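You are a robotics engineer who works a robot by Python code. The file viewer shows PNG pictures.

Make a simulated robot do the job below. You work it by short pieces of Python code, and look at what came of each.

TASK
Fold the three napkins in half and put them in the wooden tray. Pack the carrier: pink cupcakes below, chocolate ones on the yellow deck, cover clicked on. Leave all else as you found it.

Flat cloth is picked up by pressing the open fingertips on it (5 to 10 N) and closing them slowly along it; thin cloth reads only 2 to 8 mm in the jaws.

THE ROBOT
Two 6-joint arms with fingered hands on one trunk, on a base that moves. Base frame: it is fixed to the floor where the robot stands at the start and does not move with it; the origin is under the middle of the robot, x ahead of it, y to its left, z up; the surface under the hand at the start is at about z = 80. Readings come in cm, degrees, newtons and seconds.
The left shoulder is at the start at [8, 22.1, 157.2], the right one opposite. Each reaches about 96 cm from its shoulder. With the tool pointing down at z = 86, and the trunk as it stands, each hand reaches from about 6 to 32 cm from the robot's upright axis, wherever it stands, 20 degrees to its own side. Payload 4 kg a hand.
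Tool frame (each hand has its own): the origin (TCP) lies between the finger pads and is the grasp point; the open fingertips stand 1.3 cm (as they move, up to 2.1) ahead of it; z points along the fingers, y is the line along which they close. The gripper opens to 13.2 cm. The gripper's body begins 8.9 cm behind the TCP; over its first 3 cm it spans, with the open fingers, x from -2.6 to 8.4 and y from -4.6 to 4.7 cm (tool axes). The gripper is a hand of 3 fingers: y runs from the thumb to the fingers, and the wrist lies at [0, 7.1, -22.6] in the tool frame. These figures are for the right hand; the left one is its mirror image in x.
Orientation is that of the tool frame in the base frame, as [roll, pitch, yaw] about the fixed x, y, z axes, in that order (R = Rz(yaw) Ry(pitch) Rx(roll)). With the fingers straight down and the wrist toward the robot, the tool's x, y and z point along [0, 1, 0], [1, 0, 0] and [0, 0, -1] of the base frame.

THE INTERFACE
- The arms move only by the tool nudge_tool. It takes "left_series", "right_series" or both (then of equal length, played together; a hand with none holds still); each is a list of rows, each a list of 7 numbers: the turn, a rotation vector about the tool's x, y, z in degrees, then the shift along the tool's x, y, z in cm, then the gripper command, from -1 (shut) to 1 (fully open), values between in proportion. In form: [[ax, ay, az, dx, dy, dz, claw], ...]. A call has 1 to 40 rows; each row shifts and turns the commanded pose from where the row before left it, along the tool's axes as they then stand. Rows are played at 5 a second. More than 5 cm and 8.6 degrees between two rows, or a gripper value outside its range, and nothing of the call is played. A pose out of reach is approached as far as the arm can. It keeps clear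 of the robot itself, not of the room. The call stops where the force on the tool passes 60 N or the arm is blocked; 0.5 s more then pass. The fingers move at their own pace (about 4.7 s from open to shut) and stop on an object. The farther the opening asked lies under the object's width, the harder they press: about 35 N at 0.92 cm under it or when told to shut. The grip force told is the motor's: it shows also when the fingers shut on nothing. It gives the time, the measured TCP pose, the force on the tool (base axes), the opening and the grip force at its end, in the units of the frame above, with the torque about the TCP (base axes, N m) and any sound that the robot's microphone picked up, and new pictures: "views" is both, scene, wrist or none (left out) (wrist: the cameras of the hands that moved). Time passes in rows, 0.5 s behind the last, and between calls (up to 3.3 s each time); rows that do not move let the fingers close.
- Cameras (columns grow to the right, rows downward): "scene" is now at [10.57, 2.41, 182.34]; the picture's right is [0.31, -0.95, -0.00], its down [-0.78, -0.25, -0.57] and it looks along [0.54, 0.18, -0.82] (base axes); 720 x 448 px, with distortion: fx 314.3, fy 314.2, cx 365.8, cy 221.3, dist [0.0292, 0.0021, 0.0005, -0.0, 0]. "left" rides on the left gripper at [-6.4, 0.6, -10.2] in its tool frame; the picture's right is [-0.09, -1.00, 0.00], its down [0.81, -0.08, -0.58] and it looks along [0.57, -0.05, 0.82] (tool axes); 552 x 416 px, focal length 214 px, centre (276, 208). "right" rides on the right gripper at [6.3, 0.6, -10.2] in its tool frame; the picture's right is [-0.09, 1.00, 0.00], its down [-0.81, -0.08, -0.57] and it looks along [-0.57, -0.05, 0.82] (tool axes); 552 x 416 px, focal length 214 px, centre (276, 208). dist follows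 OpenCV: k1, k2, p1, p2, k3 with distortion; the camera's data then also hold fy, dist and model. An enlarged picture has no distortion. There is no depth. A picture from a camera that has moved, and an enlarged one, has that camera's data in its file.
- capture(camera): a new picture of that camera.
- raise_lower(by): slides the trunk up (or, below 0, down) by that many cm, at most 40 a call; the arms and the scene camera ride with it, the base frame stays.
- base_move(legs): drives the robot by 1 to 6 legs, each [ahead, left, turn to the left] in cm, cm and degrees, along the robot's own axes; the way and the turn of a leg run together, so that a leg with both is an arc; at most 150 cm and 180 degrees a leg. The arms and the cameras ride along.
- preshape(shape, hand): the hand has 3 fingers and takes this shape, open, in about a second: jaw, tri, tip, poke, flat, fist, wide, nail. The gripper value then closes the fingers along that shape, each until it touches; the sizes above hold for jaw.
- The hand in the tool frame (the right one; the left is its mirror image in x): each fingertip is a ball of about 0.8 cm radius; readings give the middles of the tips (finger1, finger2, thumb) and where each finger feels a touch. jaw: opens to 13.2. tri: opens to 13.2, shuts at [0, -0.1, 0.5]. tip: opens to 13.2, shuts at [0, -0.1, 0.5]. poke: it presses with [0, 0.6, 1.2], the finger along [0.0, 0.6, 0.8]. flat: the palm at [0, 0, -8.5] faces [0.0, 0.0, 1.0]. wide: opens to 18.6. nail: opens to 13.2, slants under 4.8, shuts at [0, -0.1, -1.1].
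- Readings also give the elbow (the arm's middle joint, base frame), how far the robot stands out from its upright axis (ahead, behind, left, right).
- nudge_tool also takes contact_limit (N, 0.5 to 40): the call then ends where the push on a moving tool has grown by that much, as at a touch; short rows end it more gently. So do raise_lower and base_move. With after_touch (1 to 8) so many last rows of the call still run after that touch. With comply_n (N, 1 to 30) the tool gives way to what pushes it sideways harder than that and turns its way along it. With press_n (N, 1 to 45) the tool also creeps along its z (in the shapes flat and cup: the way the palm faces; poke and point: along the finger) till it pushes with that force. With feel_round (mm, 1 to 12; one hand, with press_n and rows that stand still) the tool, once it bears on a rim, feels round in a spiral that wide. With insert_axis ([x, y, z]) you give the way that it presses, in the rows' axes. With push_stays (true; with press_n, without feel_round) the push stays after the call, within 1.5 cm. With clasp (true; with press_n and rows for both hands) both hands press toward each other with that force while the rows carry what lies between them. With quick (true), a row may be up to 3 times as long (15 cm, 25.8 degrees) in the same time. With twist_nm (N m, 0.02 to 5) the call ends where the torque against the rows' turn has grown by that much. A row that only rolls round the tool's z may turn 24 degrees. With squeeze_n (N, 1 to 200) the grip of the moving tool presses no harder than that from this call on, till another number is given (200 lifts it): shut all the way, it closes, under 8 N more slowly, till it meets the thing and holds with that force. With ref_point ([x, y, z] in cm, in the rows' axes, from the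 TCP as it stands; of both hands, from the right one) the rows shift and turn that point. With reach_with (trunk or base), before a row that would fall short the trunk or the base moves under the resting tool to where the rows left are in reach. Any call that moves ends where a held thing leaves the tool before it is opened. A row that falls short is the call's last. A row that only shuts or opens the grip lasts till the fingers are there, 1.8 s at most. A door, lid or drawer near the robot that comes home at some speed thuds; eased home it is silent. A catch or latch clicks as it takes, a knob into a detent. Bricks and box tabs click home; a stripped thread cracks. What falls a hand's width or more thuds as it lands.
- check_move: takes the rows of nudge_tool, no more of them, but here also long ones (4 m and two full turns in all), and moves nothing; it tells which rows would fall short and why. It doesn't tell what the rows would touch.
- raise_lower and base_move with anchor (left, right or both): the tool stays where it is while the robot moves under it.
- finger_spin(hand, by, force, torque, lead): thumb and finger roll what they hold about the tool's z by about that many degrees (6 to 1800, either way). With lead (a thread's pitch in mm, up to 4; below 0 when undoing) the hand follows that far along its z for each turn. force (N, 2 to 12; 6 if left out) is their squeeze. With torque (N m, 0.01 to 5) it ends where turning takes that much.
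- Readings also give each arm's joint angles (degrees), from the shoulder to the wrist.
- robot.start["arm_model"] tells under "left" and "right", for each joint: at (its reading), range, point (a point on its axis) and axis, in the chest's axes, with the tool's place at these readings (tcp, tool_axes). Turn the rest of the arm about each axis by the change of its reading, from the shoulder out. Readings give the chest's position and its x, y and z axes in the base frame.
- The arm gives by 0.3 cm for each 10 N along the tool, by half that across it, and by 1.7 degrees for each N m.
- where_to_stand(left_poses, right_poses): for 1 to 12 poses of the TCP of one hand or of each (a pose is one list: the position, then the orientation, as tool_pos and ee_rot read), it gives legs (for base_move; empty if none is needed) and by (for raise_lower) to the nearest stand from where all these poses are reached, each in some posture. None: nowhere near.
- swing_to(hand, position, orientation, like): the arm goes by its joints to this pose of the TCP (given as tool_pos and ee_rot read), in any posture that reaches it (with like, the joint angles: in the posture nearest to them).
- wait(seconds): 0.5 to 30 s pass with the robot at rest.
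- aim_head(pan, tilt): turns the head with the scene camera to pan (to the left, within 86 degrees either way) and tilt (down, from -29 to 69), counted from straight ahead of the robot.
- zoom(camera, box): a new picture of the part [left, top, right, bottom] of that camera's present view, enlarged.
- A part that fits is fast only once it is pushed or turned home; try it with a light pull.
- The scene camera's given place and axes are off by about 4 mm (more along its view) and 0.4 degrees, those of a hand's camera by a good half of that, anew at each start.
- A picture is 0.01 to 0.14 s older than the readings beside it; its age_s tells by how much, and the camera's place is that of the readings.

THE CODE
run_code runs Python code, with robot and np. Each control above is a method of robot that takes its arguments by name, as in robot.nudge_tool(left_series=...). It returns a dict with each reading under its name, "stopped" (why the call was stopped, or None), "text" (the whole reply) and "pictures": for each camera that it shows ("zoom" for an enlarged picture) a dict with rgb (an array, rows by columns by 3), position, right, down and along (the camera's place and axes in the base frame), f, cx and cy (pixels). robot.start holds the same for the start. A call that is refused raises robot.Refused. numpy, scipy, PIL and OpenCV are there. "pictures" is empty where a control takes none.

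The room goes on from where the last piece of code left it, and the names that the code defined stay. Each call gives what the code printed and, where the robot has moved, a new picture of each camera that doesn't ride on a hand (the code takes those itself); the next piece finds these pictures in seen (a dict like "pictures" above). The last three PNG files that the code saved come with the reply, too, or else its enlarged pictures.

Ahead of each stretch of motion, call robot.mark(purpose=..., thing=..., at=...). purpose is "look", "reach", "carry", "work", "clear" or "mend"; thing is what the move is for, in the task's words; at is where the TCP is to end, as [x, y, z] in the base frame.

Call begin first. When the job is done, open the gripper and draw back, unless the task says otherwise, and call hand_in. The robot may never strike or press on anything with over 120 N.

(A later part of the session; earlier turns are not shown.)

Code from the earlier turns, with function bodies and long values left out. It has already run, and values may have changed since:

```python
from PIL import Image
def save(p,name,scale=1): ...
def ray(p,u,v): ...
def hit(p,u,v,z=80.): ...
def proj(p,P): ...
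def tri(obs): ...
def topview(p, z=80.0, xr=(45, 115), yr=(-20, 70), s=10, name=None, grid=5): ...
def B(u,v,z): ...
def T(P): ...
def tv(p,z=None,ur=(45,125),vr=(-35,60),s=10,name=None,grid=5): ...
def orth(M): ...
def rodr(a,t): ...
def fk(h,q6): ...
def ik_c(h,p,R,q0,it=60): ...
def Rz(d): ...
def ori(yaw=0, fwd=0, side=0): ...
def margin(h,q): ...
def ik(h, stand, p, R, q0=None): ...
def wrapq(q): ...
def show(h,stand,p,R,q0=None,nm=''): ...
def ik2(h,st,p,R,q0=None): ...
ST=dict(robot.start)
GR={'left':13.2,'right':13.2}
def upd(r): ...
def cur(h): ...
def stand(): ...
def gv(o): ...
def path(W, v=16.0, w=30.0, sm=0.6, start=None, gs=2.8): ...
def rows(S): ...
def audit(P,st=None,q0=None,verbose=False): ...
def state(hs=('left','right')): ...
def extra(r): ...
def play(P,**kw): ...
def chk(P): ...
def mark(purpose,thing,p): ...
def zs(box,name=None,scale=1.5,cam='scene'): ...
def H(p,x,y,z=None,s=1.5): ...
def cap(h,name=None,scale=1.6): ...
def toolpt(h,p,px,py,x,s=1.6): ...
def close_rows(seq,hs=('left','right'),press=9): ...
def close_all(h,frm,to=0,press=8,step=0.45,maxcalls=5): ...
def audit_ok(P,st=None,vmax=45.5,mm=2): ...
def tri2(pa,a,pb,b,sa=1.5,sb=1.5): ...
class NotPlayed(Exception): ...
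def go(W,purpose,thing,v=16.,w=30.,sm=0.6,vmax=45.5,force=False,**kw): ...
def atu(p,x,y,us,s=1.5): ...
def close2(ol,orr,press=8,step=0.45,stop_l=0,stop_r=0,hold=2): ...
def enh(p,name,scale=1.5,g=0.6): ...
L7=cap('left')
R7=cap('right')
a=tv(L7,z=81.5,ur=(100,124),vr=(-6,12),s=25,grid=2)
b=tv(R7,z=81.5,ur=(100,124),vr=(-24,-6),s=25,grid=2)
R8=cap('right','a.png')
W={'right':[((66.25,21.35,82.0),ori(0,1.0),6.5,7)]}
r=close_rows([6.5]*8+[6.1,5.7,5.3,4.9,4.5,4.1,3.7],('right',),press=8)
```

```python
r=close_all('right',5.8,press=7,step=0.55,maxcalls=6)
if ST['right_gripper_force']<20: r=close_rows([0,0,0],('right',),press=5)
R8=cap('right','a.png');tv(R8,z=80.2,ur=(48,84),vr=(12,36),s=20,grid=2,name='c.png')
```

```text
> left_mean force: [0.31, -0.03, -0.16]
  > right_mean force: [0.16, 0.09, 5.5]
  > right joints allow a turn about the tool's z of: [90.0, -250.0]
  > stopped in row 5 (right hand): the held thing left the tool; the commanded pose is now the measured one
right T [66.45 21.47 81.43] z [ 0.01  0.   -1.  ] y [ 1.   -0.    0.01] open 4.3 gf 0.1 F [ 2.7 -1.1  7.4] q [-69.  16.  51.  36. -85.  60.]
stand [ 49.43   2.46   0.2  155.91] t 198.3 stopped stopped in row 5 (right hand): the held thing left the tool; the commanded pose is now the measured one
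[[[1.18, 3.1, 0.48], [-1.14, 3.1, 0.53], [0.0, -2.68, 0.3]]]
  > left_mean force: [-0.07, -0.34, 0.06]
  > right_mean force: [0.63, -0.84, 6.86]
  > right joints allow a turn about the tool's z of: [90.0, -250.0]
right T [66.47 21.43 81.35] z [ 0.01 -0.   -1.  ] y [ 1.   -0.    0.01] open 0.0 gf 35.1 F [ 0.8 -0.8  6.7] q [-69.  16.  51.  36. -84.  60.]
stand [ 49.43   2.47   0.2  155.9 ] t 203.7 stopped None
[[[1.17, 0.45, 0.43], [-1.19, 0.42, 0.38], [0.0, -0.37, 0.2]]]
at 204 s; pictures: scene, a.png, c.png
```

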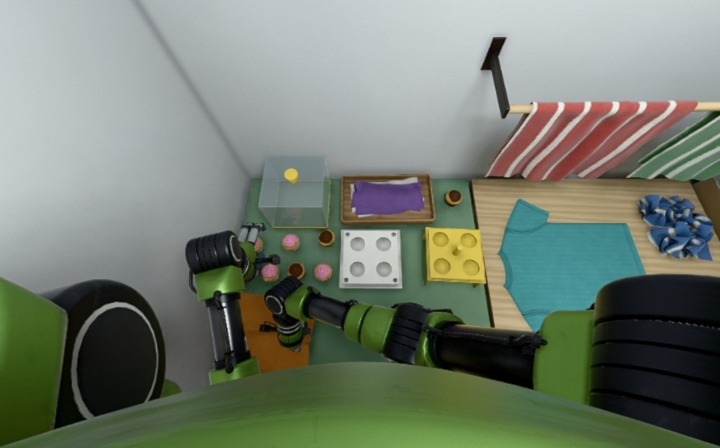

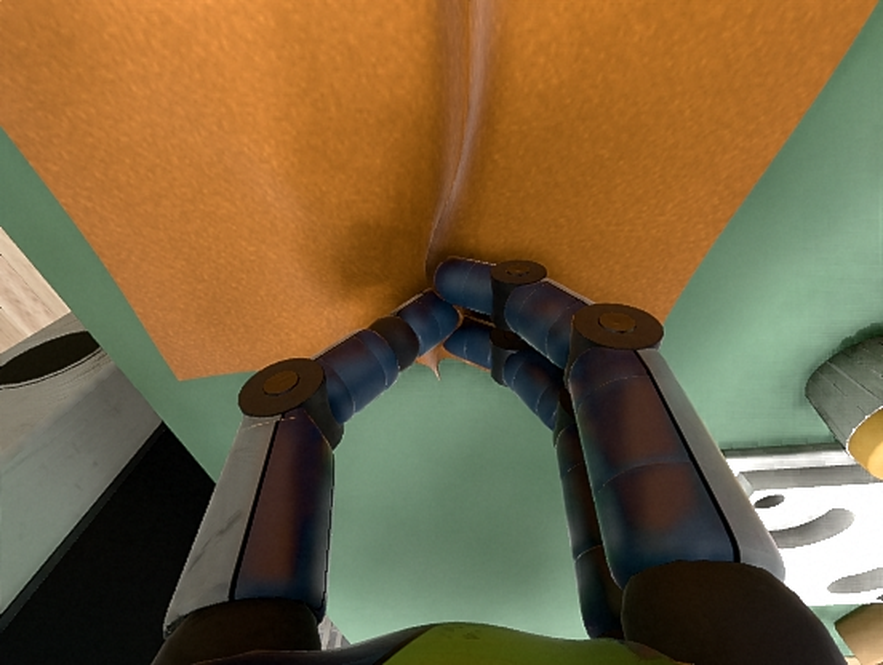

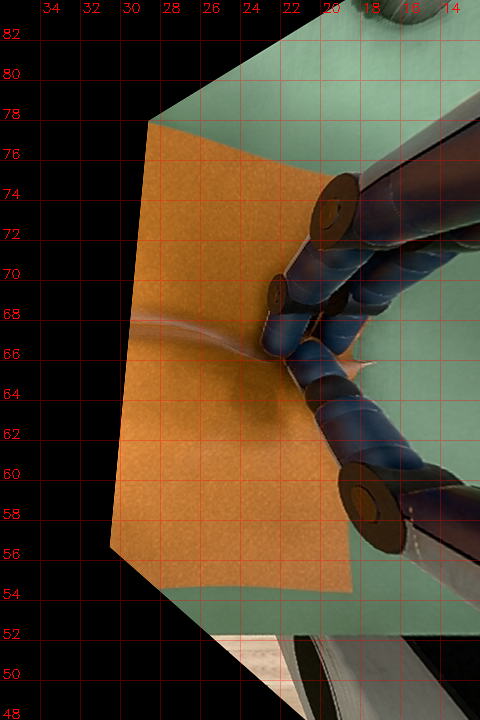

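```python
W={'right':[((66.3,21.4,82.1),ori(0,1.0),1.2,1.0),((64.75,21.4,82.1),ori(0,1.5),3.1,2)]}
r=go(W,'mend','orange napkin',sm=0.3)
R8=cap('right','a.png');tv(R8,z=80.2,ur=(48,84),vr=(12,36),s=20,grid=2,name='c.png')
```

```text
right rows 10 margin (29, 'joint', 6, 'row', 4) err 0.0 arm max v 28.5 max u 80.2 elbow low 112 dq 1 q end [-71.  14.  55.  36. -85.  63.]
  > right joints allow a turn about the tool's z of: [90.0, -250.0]
right miss [-0.08 -0.11 -0.29] deg 0.3
right T [64.67 21.29 81.81] z [ 0.02 -0.   -1.  ] y [ 1.   -0.    0.02] open 3.1 gf 0.0 F [ 0.2 -0.1  0.1] q [-71.  14.  55.  37. -85.  63.]
stand [ 49.43   2.51   0.2  155.9 ] t 206.6 stopped None
at 207 s; pictures: scene, a.png, c.png
```

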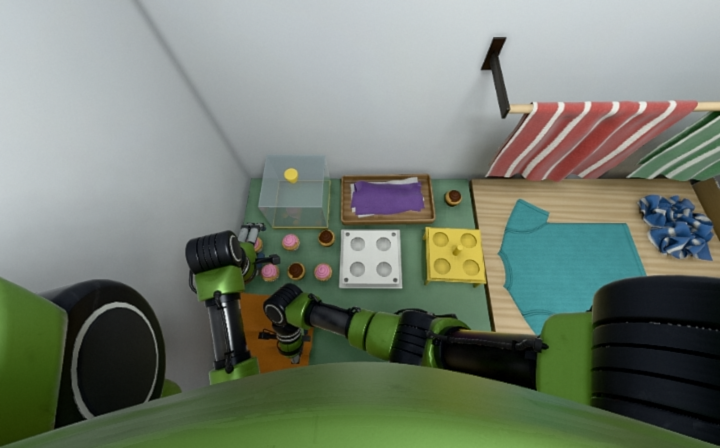

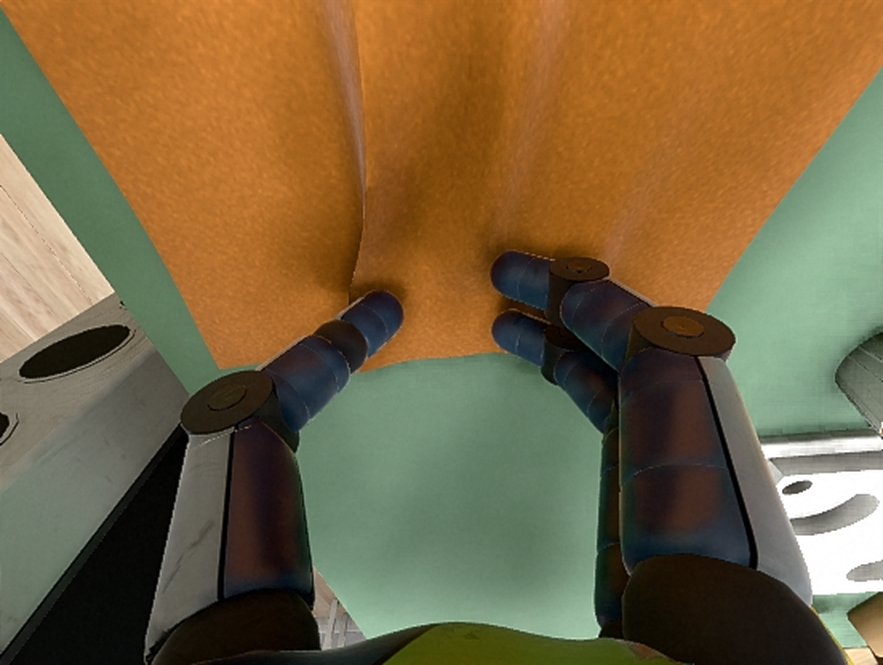

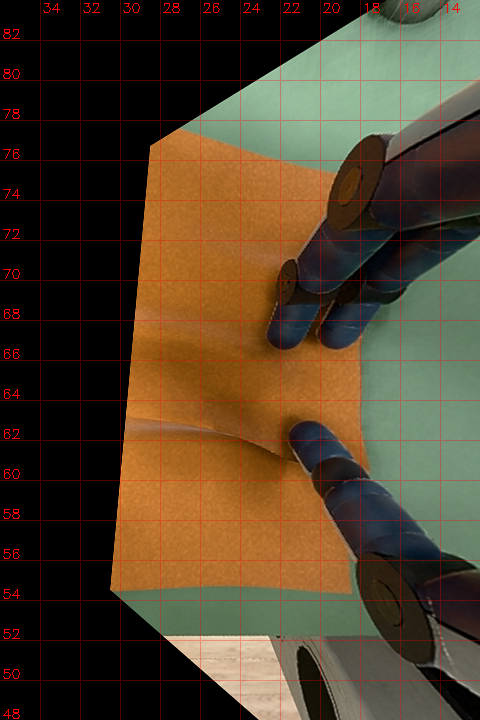

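```python
mark('mend','orange napkin',(66.0,21.4,81.4))
def stroke(o0,o1,du,press,n=6,hold=3,h='right'):
    rr=[[0,0,0,0,0,0,gv(o0)]]*hold+[[0,0,0,0,du/n,0,gv(o0+(o1-o0)*(i+1)/n)] for i in range(n)]+[[0,0,0,0,0,0,gv(o1)]]
    r=upd(robot.nudge_tool(**{h+'_series':rr},press_n=press)); extra(r); GR[h]=o1; state([h]); print(ST[h+'_fingertips']); return r
r=stroke(3.1,1.3,2.0,4,n=4)
R8=cap('right','a.png');tv(R8,z=80.2,ur=(48,84),vr=(12,36),s=20,grid=2,name='c.png')
```

```text
> right joints allow a turn about the tool's z of: [90.0, -250.0]
right T [66.72 21.43 81.42] z [ 0.02  0.   -1.  ] y [ 1.   -0.    0.02] open 1.15 gf 0.2 F [ 0.6 -0.4  4.1] q [-69.  16.  51.  36. -84.  60.]
stand [ 49.45   2.49   0.2  155.91] t 208.8 stopped None
[[1.23, 1.31, 0.46], [-1.24, 1.26, 0.46], [-0.02, -1.14, 0.35]]
at 209 s; pictures: scene, a.png, c.png
```

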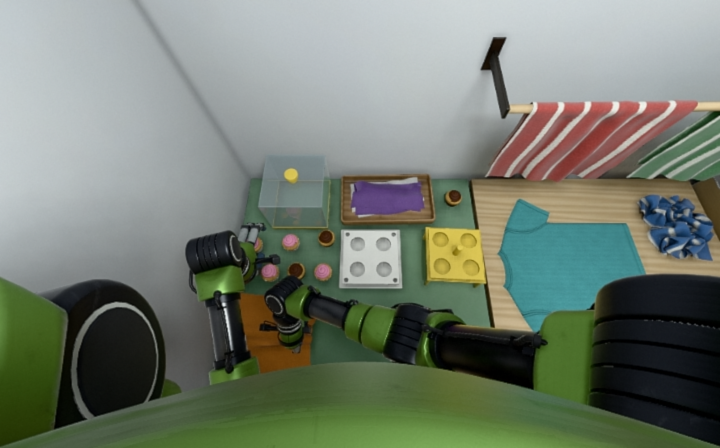

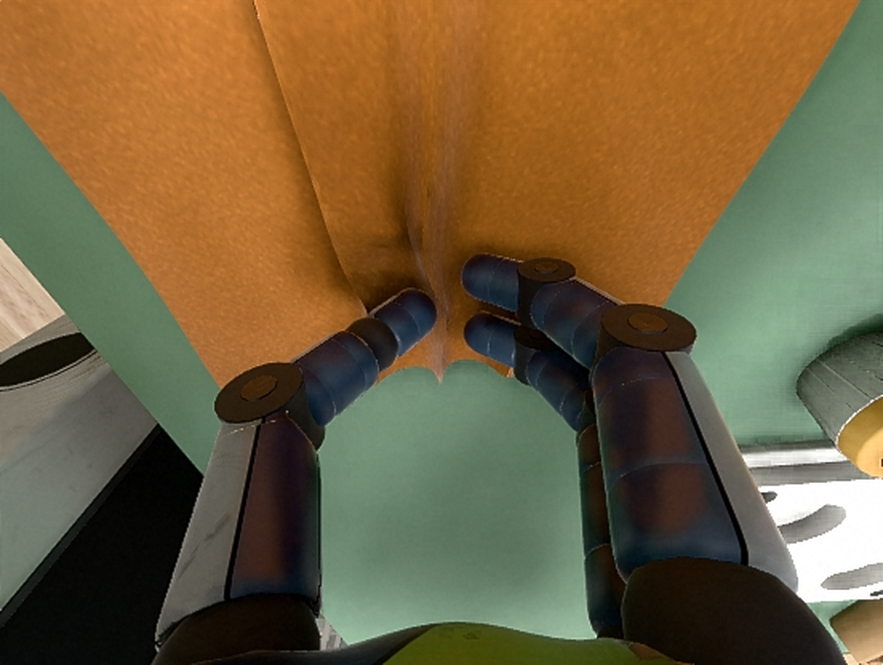

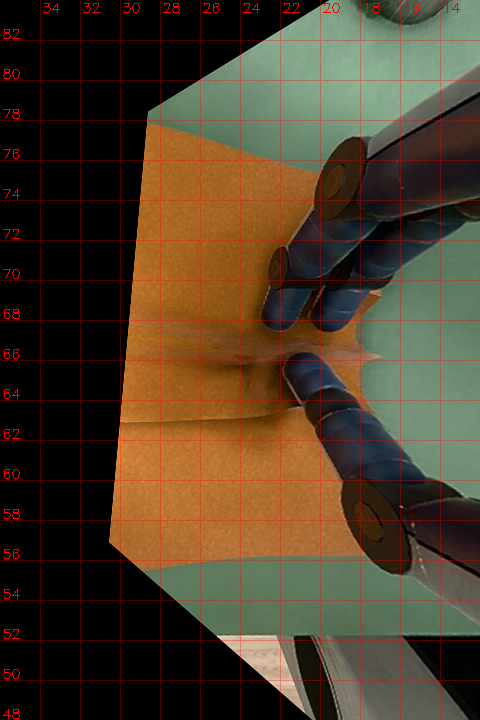

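```python
W={'right':[((66.7,21.4,83.2),ori(0,1.0),1.15,4),((65.7,21.4,83.3),ori(0,1.0),3.0,1.2)]}
r=go(W,'mend','orange napkin',sm=0.3)
R8=cap('right','a.png');tv(R8,z=80.2,ur=(48,84),vr=(12,36),s=20,grid=2,name='c.png');enh(zs([180,110,400,275],cam='right'),'b.png',g=0.9)
```

```text
right rows 8 margin (27, 'joint', 6, 'row', 4) err 0.0 arm max v 28.4 max u 80.4 elbow low 112 dq 2 q end [-69.  14.  58.  36. -88.  63.]
  > right joints allow a turn about the tool's z of: [90.0, -250.0]
right miss [-0.08 -0.1  -0.19] deg 0.2
right T [65.62 21.3  83.11] z [ 0.02 -0.   -1.  ] y [ 1.   -0.    0.02] open 3.08 gf 0.1 F [0.  0.  0.2] q [-70.  13.  58.  36. -87.  63.]
stand [ 49.43   2.51   0.2  155.9 ] t 211.2 stopped None
at 211 s; pictures: scene, a.png, c.png, b.png
```

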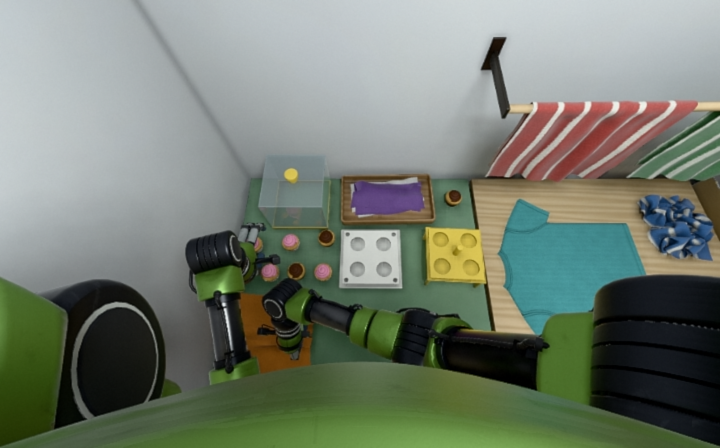

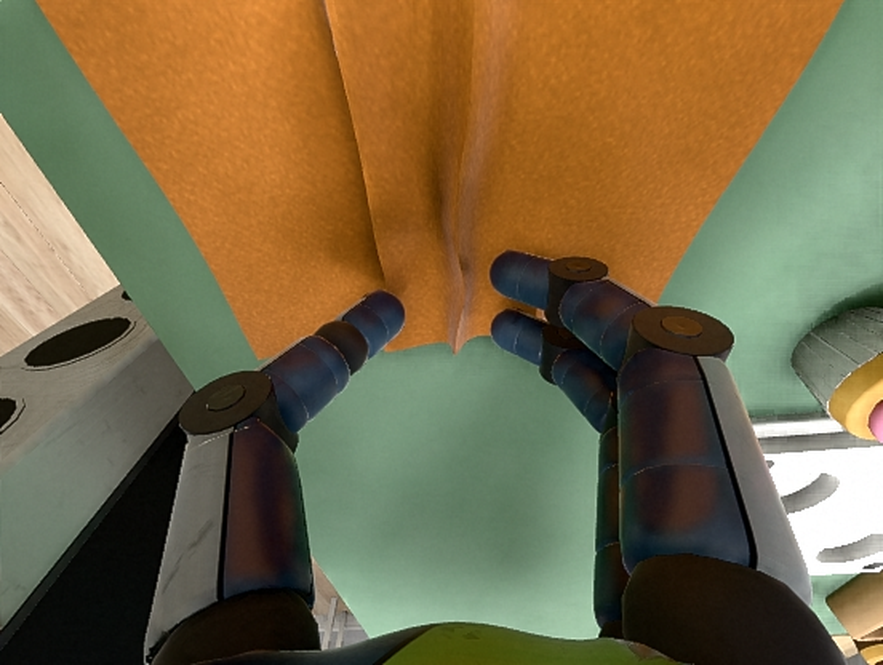

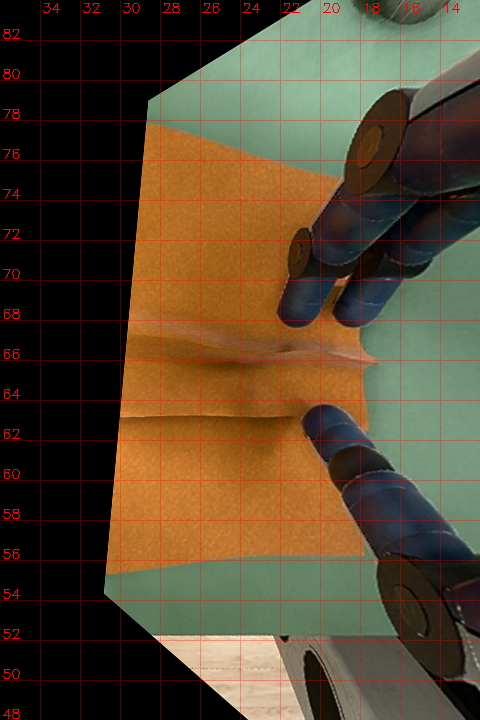

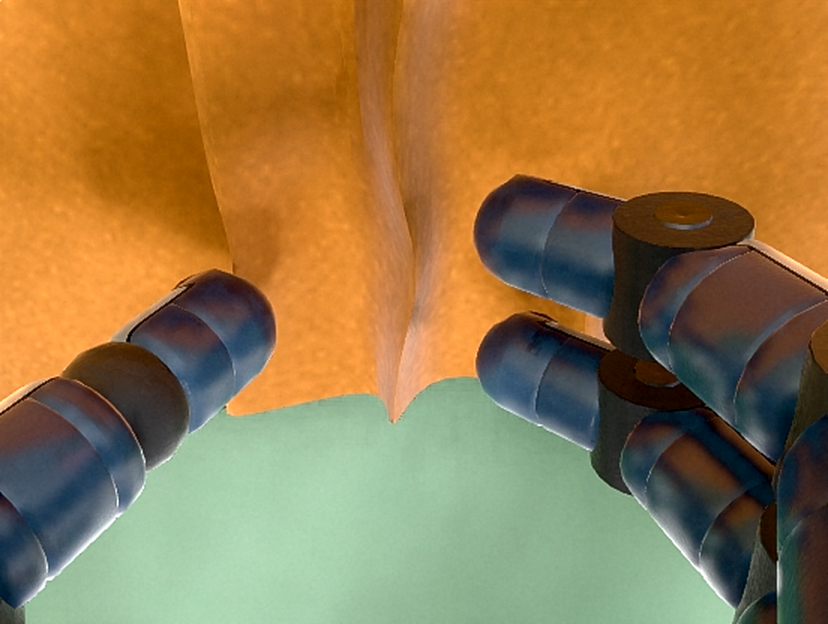

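```python
W={'right':[((65.65,21.35,81.9),ori(0,1.0),3.0,4)]}
r=go(W,'work','orange napkin',sm=0.3)
r=close_rows([3.0]*5+[2.4,1.8,1.2,0,0,0],('right',),press=6)
if ST['right_gripper_force']<20: r=close_all('right',ST['right_opening'],press=6,step=0.6,maxcalls=3)
R8=cap('right','a.png');tv(R8,z=80.2,ur=(48,84),vr=(12,36),s=20,grid=2,name='c.png')
```

```text
right rows 4 margin (28, 'joint', 6, 'row', 1) err 0.0 arm max v 28.4 max u 79.3 elbow low 112 dq 2 q end [-69.  15.  53.  36. -85.  61.]
  > right joints allow a turn about the tool's z of: [90.0, -250.0]
right miss [-0.05  0.17  0.27] deg 0.2
right T [65.6  21.52 82.17] z [ 0.02  0.   -1.  ] y [ 1.   -0.    0.02] open 3.0 gf 0.0 F [-1.6  1.4  5.6] q [-70.  14.  55.  36. -86.  62.]
stand [ 49.38   2.5    0.2  155.91] t 212.4 stopped None
  > left_mean force: [-0.44, -0.62, 0.0]
  > right_mean force: [-0.12, 0.07, 4.79]
  > right joints allow a turn about the tool's z of: [90.0, -250.0]
right T [65.74 21.46 81.48] z [ 0.02  0.   -1.  ] y [1.   0.01 0.02] open 0.0 gf 34.8 F [0.4 0.9 5.9] q [-70.  15.  52.  36. -85.  60.]
stand [ 49.44   2.52   0.2  155.9 ] t 217.2 stopped None
[[[1.21, 0.68, 0.46], [-1.18, 0.55, 0.59], [0.01, -0.64, 0.29]]]
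at 217 s; pictures: scene, a.png, c.png
```

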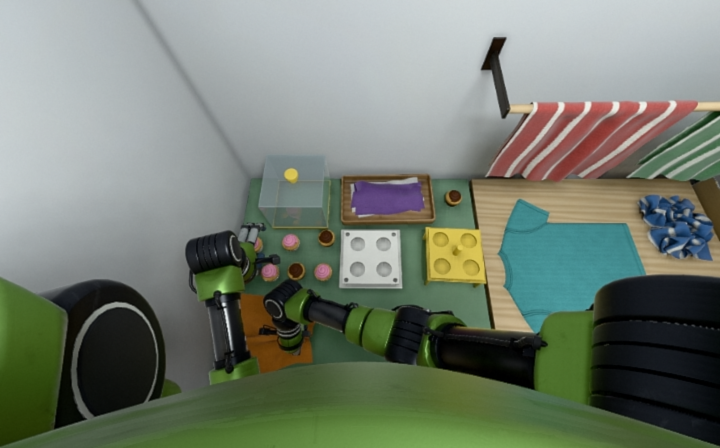

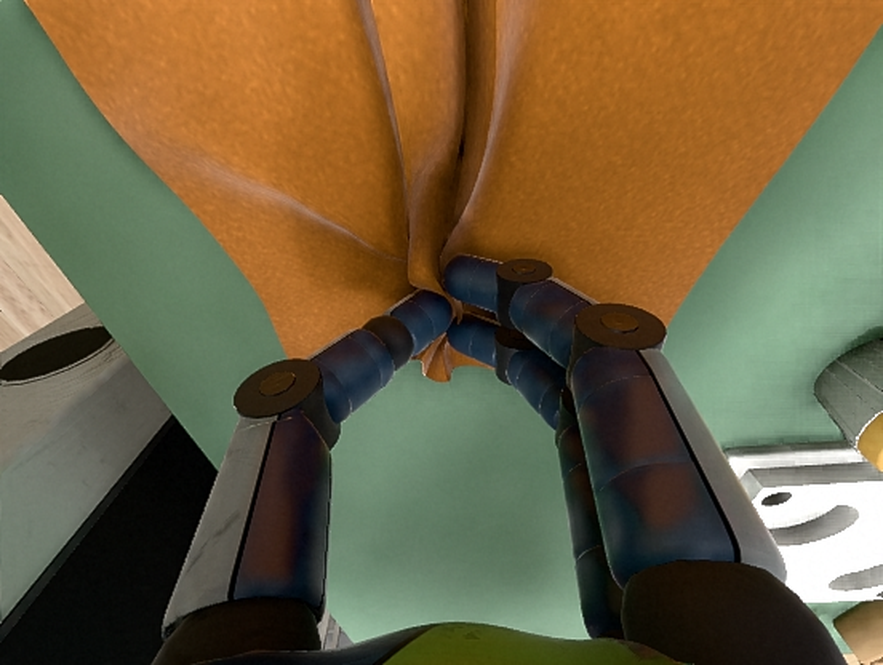

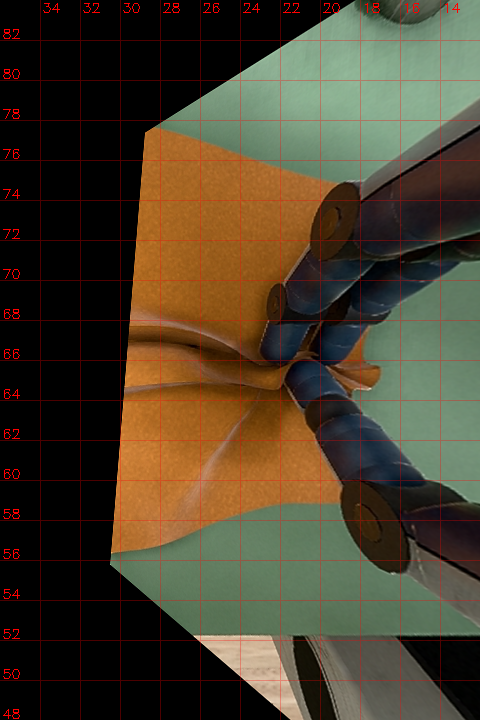

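```python
W={'right':[((65.7,19.5,83.0),ori(0,2),0,6),((65.7,10,83.5),ori(0,2),0,10),((65.7,0,83.5),ori(0,2),0,10),((65.7,-1,83.0),ori(0,2),0,6)],
   'left':[((86,29.5,102),ori(0,41),6),((79,25,98),ori(0,34),6),((71,20,91),ori(0,17),6),((67,18,86.5),ori(0,6),6)]}
r=go(W,'work','orange napkin',v=10)
L8=cap('left','a.png');R8=cap('right')
a=tv(L8,z=80.2,ur=(48,84),vr=(4,26),s=20,grid=2);b=tv(R8,z=80.2,ur=(48,84),vr=(-10,12),s=20,grid=2)
Image.fromarray(np.hstack([a,b])).save('c.png');_=zs([270,270,420,370],'b.png')
```

```text
right rows 19 margin (16, 'joint', 6, 'row', 15) err 0.0 arm max v 28.5 max u 79.4 elbow low 110 dq 5 q end [-51. -18.  91.  29. -98.  49.]
left rows 19 margin (8, 'joint', 6, 'row', 18) err 0.0 arm max v 39.1 max u 84.0 elbow low 113 dq 3 q end [ -24.  -31.  107.   14. -107.   24.]
  > left joints allow a turn about the tool's z of: [210.0, -120.0]
  > right joints allow a turn about the tool's z of: [100.0, -230.0]
right miss [-0.2  -0.15 -0.22] deg 0.1
left miss [-0.02 -0.04 -0.02] deg 0.2
right T [65.5  -1.15 82.78] z [ 0.04 -0.   -1.  ] y [ 1.   -0.    0.04] open 0.0 gf 35.1 F [-0.5  0.4  0. ] q [-52. -18.  91.  29. -98.  50.]
left T [66.98 17.96 86.48] z [ 0.11  0.   -0.99] y [0.99 0.   0.11] open 5.92 gf 0.0 F [ 0.8 -0.1  0.2] q [ -25.  -32.  107.   14. -106.   25.]
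stand [ 49.37   2.39   0.2  155.9 ] t 221.8 stopped None
at 222 s; pictures: scene, a.png, c.png, b.png
```

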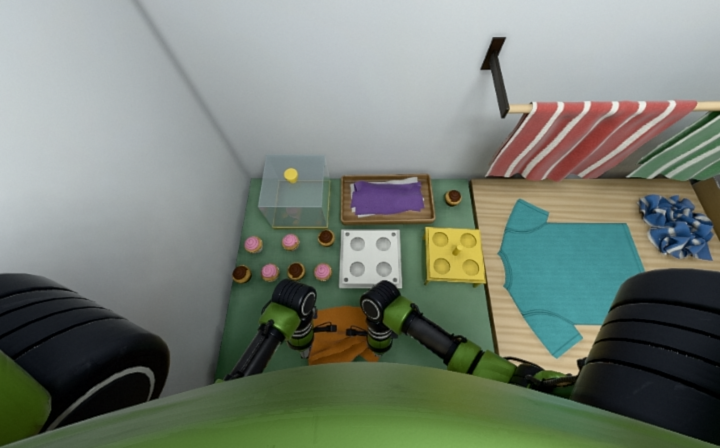

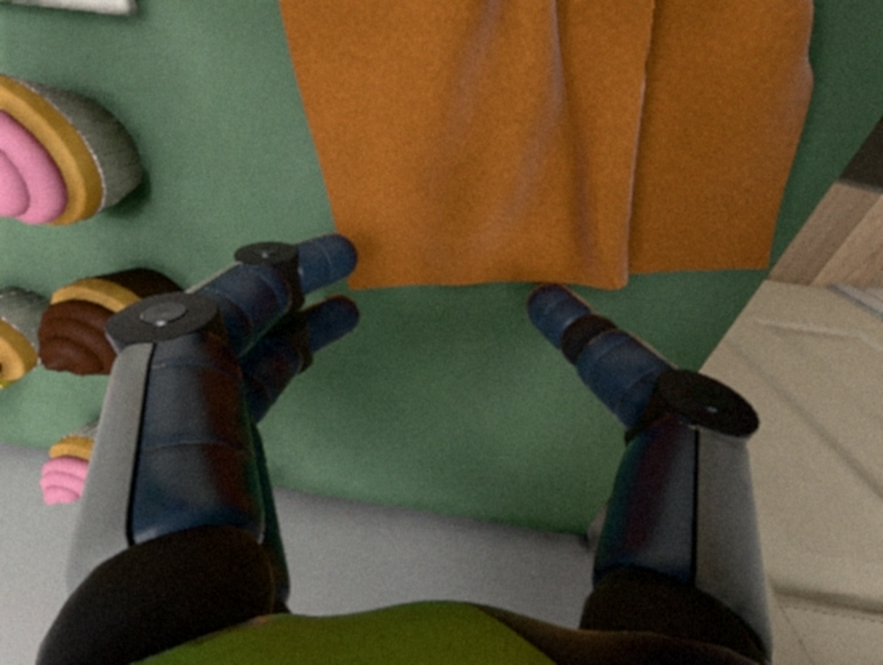

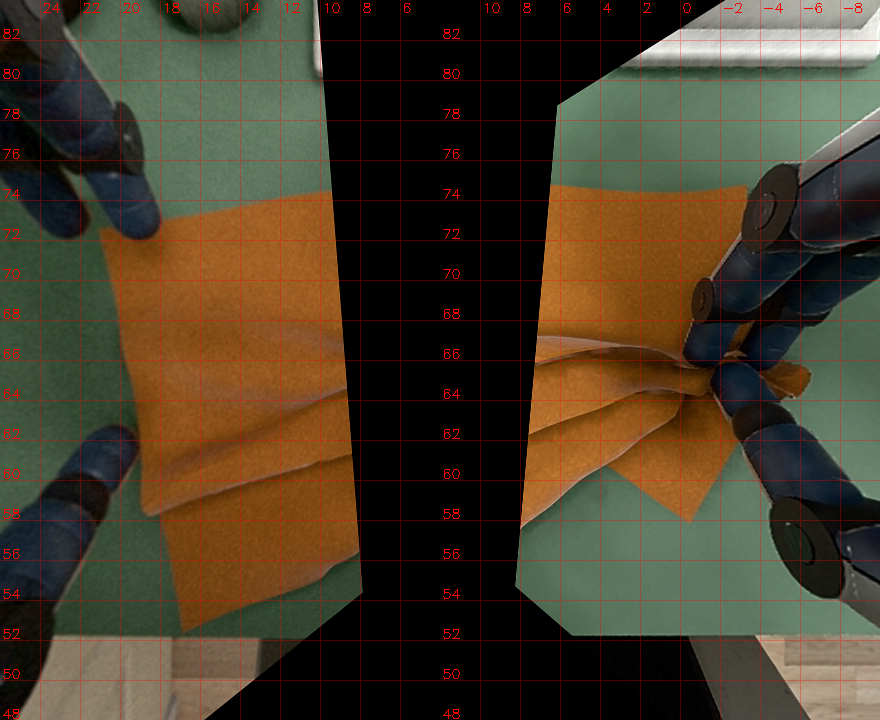

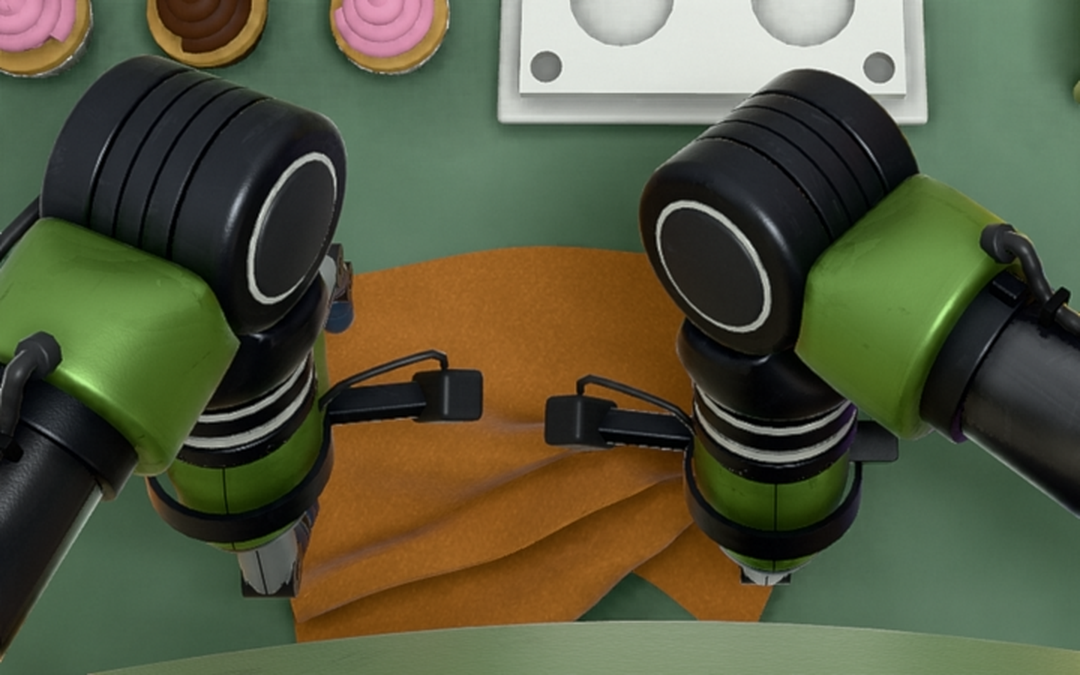

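```python
st=stand()
for p,y in [((59.6,15.3,83),11),((59.6,15.3,81.5),11),((62,15.8,81.5),11),((65,16.4,81.5),8)]:
    q,e,pts=ik2('left',st,p,ori(y,1)); print(p,q.round(0),'elbow',pts[2].round(1),'m',margin('left',q).min().round(0))
enh(zs([200,0,520,240],cam='left'),'a.png',g=0.9)
for nm,px in [('far corner',(352,289)),('fold',(627,289)),('lower edge',(630,274)),('near corner',(768,269))]: print(nm,H(L8,*px,80.2,1.6))
```

```text
(59.6, 15.3, 83) [-40. -34. 101.  30. -93.  45.] elbow [ 43.2  35.9 122.7] m 22.0
(59.6, 15.3, 81.5) [-40. -33.  97.  30. -91.  44.] elbow [ 43.7  35.4 122.3] m 24.0
(62, 15.8, 81.5) [-32. -31.  96.  26. -96.  38.] elbow [ 43.4  32.8 121.7] m 19.0
(65, 16.4, 81.5) [ -26.  -27.   94.   21. -101.   31.] elbow [ 44.4  30.4 120.8] m 14.0
far corner [72.38 21.04 80.2 ]
fold [58.07 18.85 80.2 ]
lower edge [58.25 18.04 80.2 ]
near corner [52.31 16.92 80.2 ]
at 222 s; pictures: a.png
```

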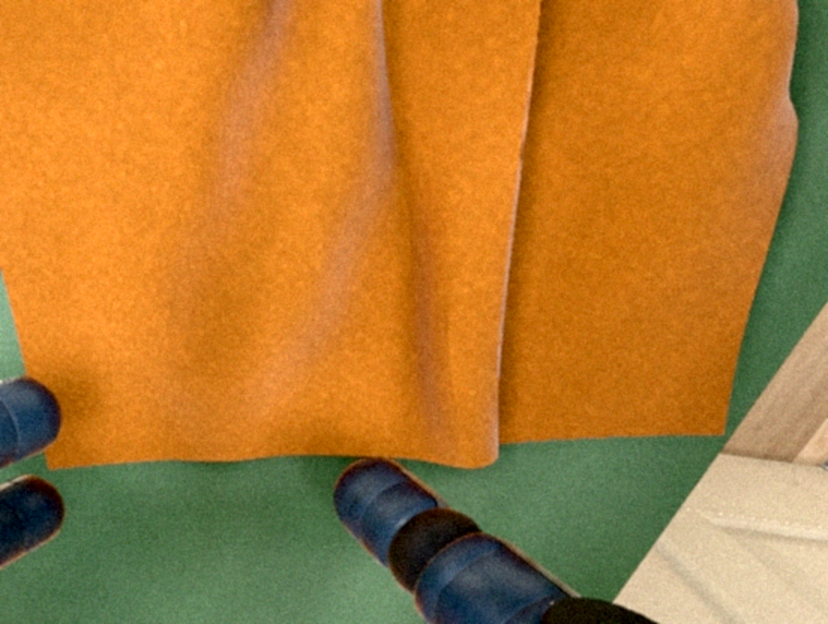

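```python
W={'left':[((61.5,15.8,85),ori(10,2),6.6,8),((60.3,15.4,82.2),ori(11.5,1),6.6,6)]}
r=go(W,'work','orange napkin')
r=stroke(6.6,10.6,2.0,5,n=8,hold=5,h='left')
L8=cap('left','a.png');tv(L8,z=80.2,ur=(48,84),vr=(4,26),s=20,grid=2,name='c.png')
```

```text
left rows 10 margin (8, 'joint', 6, 'row', 0) err 0.0 arm max v 42.8 max u 78.6 elbow low 114 dq 4 q end [-38. -33.  98.  29. -93.  43.]
  > left joints allow a turn about the tool's z of: [160.0, -80.0]
left miss [0.03 0.08 0.03] deg 0.2
left T [60.33 15.48 82.23] z [ 0.02  0.   -1.  ] y [0.98 0.2  0.02] open 6.5 gf 0.0 F [ 0.1 -0.   0.5] q [-39. -33.  99.  29. -93.  44.]
stand [ 49.36   2.4    0.2  155.9 ] t 224.2 stopped None
  > left_touch: [-, -, [-0.01, -5.78, 1.51]]
  > left joints allow a turn about the tool's z of: [240.0, -90.0]
left T [62.24 15.83 81.53] z [ 0.01  0.   -1.  ] y [0.98 0.2  0.01] open 9.47 gf 11.6 F [-2.1 -0.6 11.5] q [-32. -31.  96.  26. -96.  39.]
stand [ 49.29   2.36   0.2  155.92] t 227.6 stopped None
[[-1.19, 5.07, 0.66], [1.16, 4.9, 0.55], [0.03, -5.28, 0.58]]
at 228 s; pictures: scene, a.png, c.png
```

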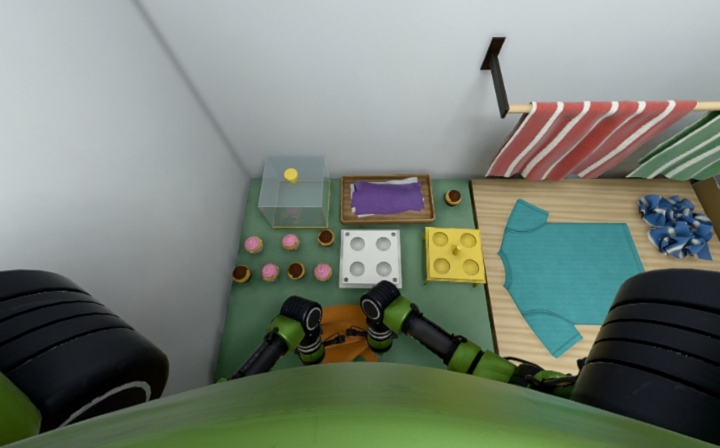

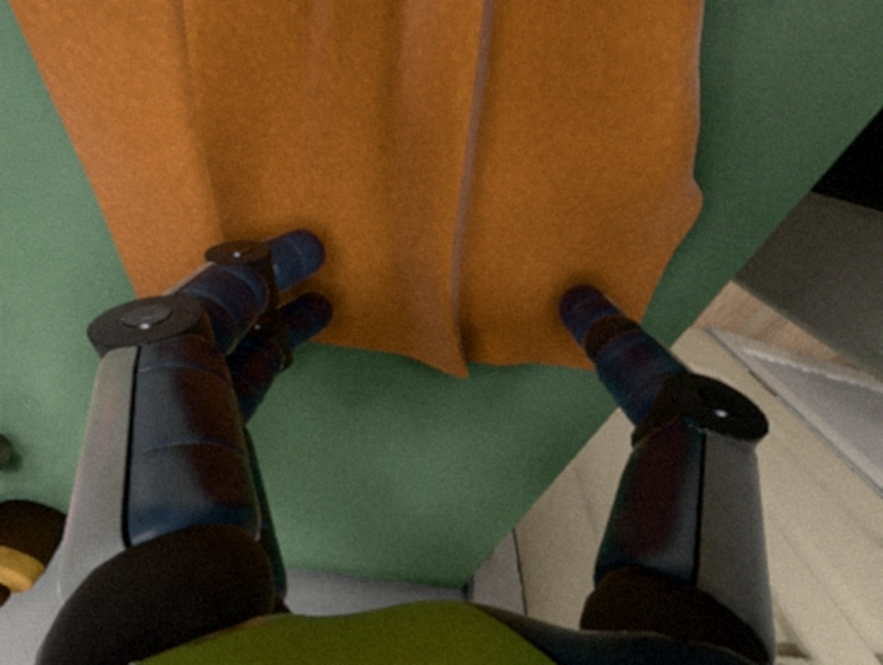

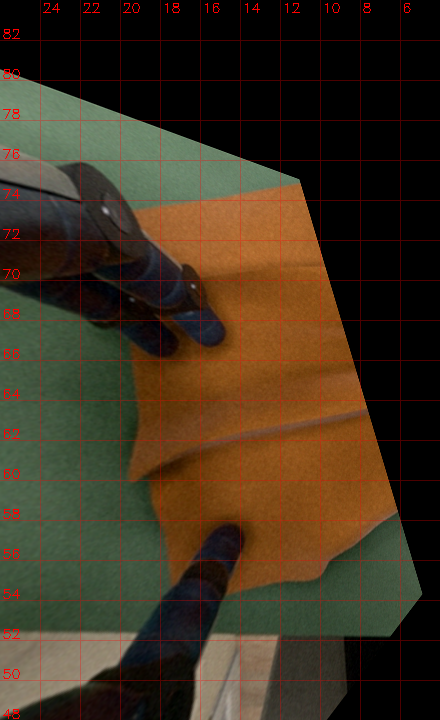

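```python
r=stroke(9.6,12.8,1.6,3,n=8,hold=4,h='left')
L8=cap('left','a.png');tv(L8,z=80.2,ur=(48,84),vr=(4,26),s=20,grid=2,name='c.png')
```

```text
> left_touch: [-, -, [0.03, -7.0, 1.36]]
  > left joints allow a turn about the tool's z of: [230.0, -100.0]
left T [63.86 16.11 81.49] z [ 0.01  0.   -1.  ] y [0.98 0.19 0.01] open 12.82 gf 8.4 F [-1.2 -0.7 10.5] q [-28. -29.  96.  24. -98.  36.]
stand [ 49.31   2.36   0.2  155.91] t 232.1 stopped None
[[-1.19, 6.84, 0.73], [1.19, 6.58, 0.75], [-0.04, -7.04, 0.49]]
at 232 s; pictures: scene, a.png, c.png
```

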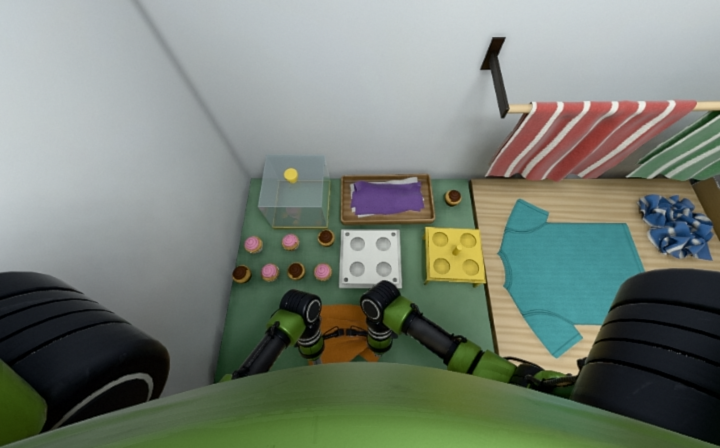

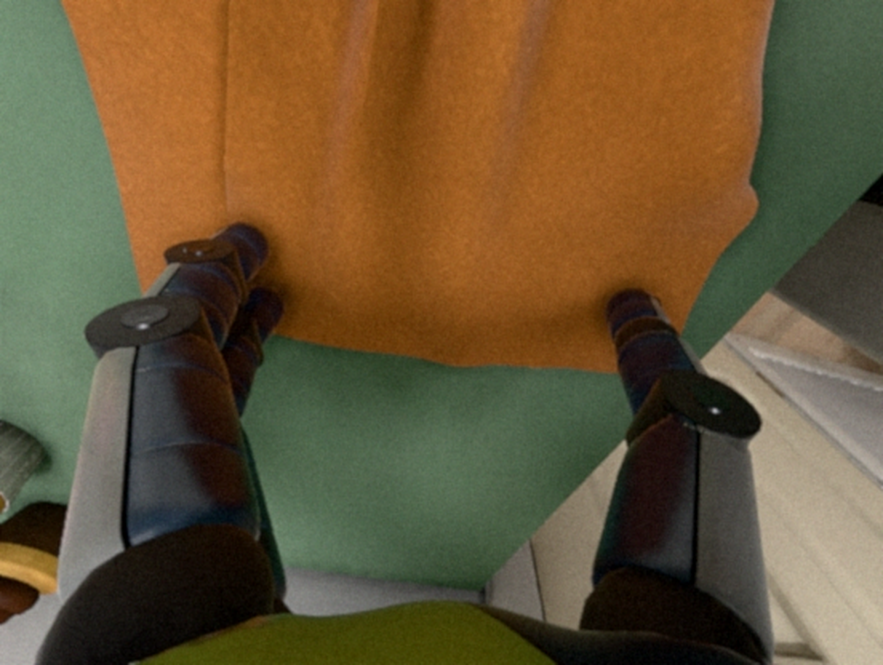

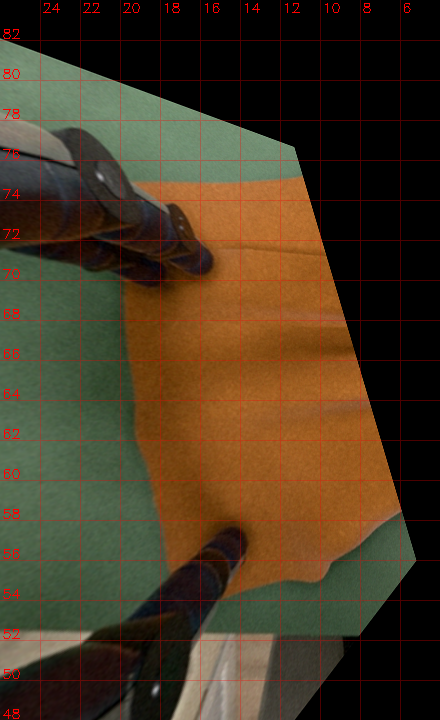

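```python
W={'left':[((63.9,16.1,83.6),ori(11,1),12.6,5),((66.4,16.6,84),ori(6,1),4.8,1.0)]}
r=go(W,'reach','orange napkin',sm=0.4)
L8=cap('left','a.png');tv(L8,z=80.2,ur=(48,84),vr=(4,26),s=20,grid=2,name='c.png');enh(zs([40,0,360,240],cam='left'),'b.png',g=0.9)
```

```text
left rows 18 margin (9, 'joint', 6, 'row', 18) err 0.0 arm max v 39.3 max u 80.0 elbow low 113 dq 2 q end [ -24.  -27.   99.   19. -106.   29.]
  > left joints allow a turn about the tool's z of: [210.0, -120.0]
left miss [ 0.06  0.04 -0.26] deg 0.4
left T [66.46 16.64 83.74] z [ 0.02 -0.01 -1.  ] y [0.99 0.11 0.02] open 4.7 gf 0.0 F [ 0.  -0.3  0. ] q [ -24.  -28.   99.   19. -105.   30.]
stand [ 49.38   2.39   0.2  155.9 ] t 236.2 stopped None
at 236 s; pictures: scene, a.png, c.png, b.png
```

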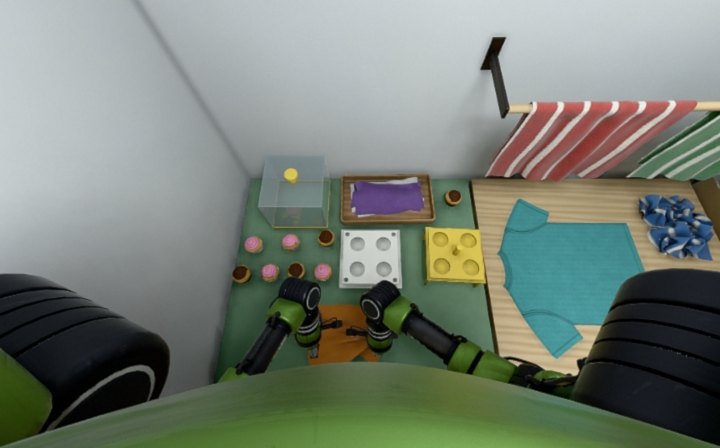

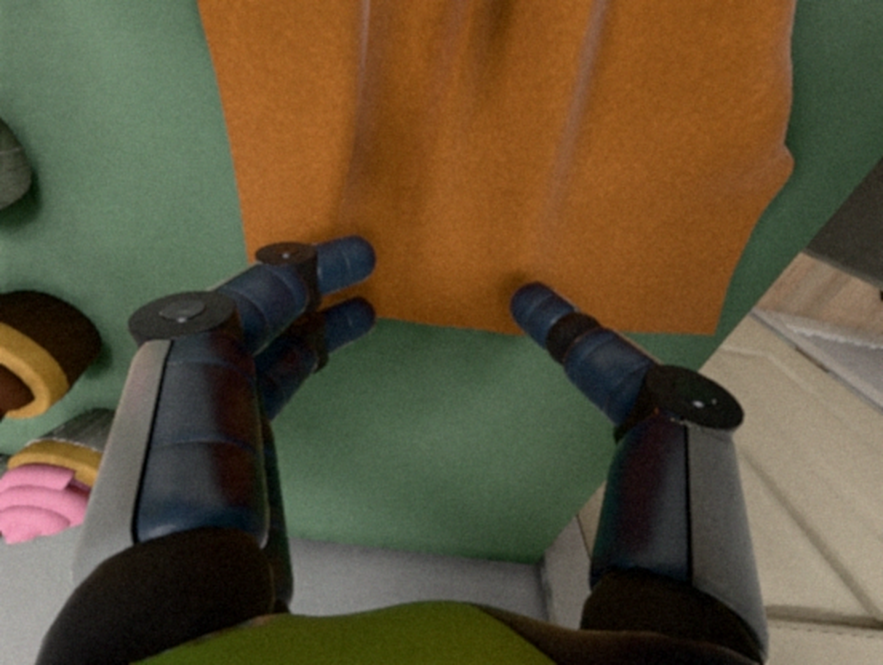

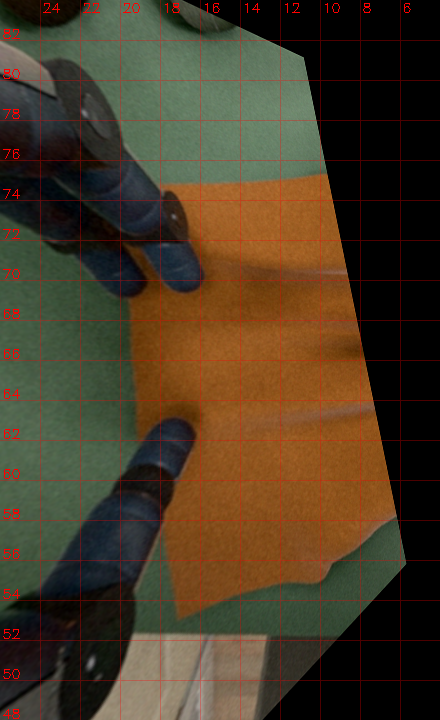

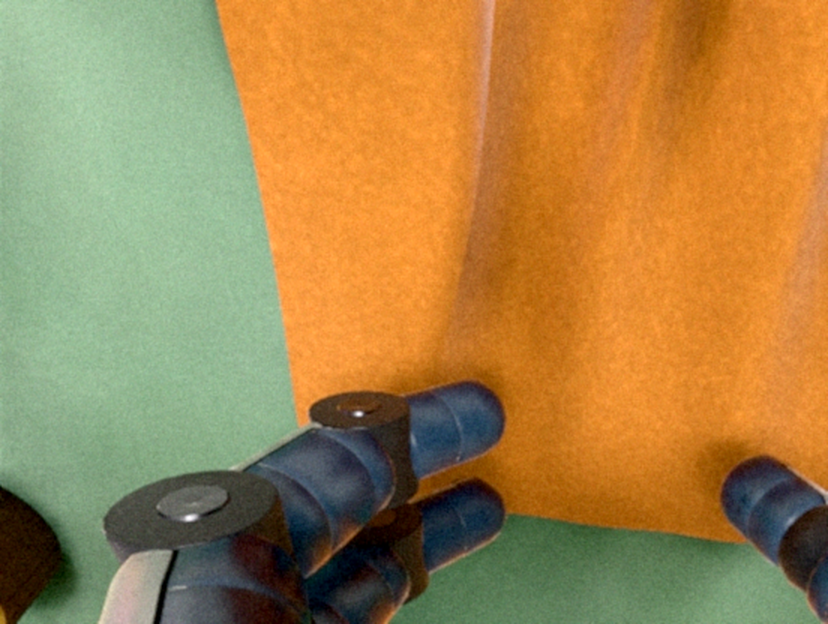

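```python
W={'left':[((65.5,16.45,82.0),ori(5,0.5),5.5,4)]}
r=go(W,'reach','orange napkin',sm=0.3)
mark('work','orange napkin',(65.5,16.45,81.4))
r=close_rows([5.5]*7+[4.9,4.3,3.7,3.1],('left',),press=7)
L8=cap('left','a.png');tv(L8,z=80.2,ur=(48,84),vr=(4,26),s=20,grid=2,name='c.png')
```

```text
left rows 4 margin (9, 'joint', 6, 'row', 0) err 0.0 arm max v 38.1 max u 80.0 elbow low 113 dq 1 q end [ -26.  -26.   95.   19. -103.   29.]
  > left joints allow a turn about the tool's z of: [220.0, -110.0]
left miss [-0.02  0.03  0.03] deg 0.4
left T [65.48 16.48 82.03] z [ 0.01  0.01 -1.  ] y [1.   0.09 0.01] open 5.45 gf 0.1 F [ 0.9 -0.2 -0.1] q [ -27.  -27.   96.   20. -103.   30.]
stand [ 49.37   2.39   0.2  155.9 ] t 237.6 stopped None
  > left_mean force: [0.39, 0.72, 5.88]
  > right_mean force: [-0.48, 0.06, 0.01]
  > left joints allow a turn about the tool's z of: [220.0, -110.0]
left T [65.54 16.5  81.18] z [ 0.01  0.01 -1.  ] y [1.   0.09 0.01] open 1.1 gf 1.3 F [-0.   0.9 14. ] q [ -26.  -26.   94.   20. -101.   30.]
stand [ 49.33   2.37   0.2  155.91] t 242.7 stopped None
[[[-1.15, 0.97, 0.2], [1.2, 0.9, 0.19], [0.04, -0.43, 0.0]]]
at 243 s; pictures: scene, a.png, c.png
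```

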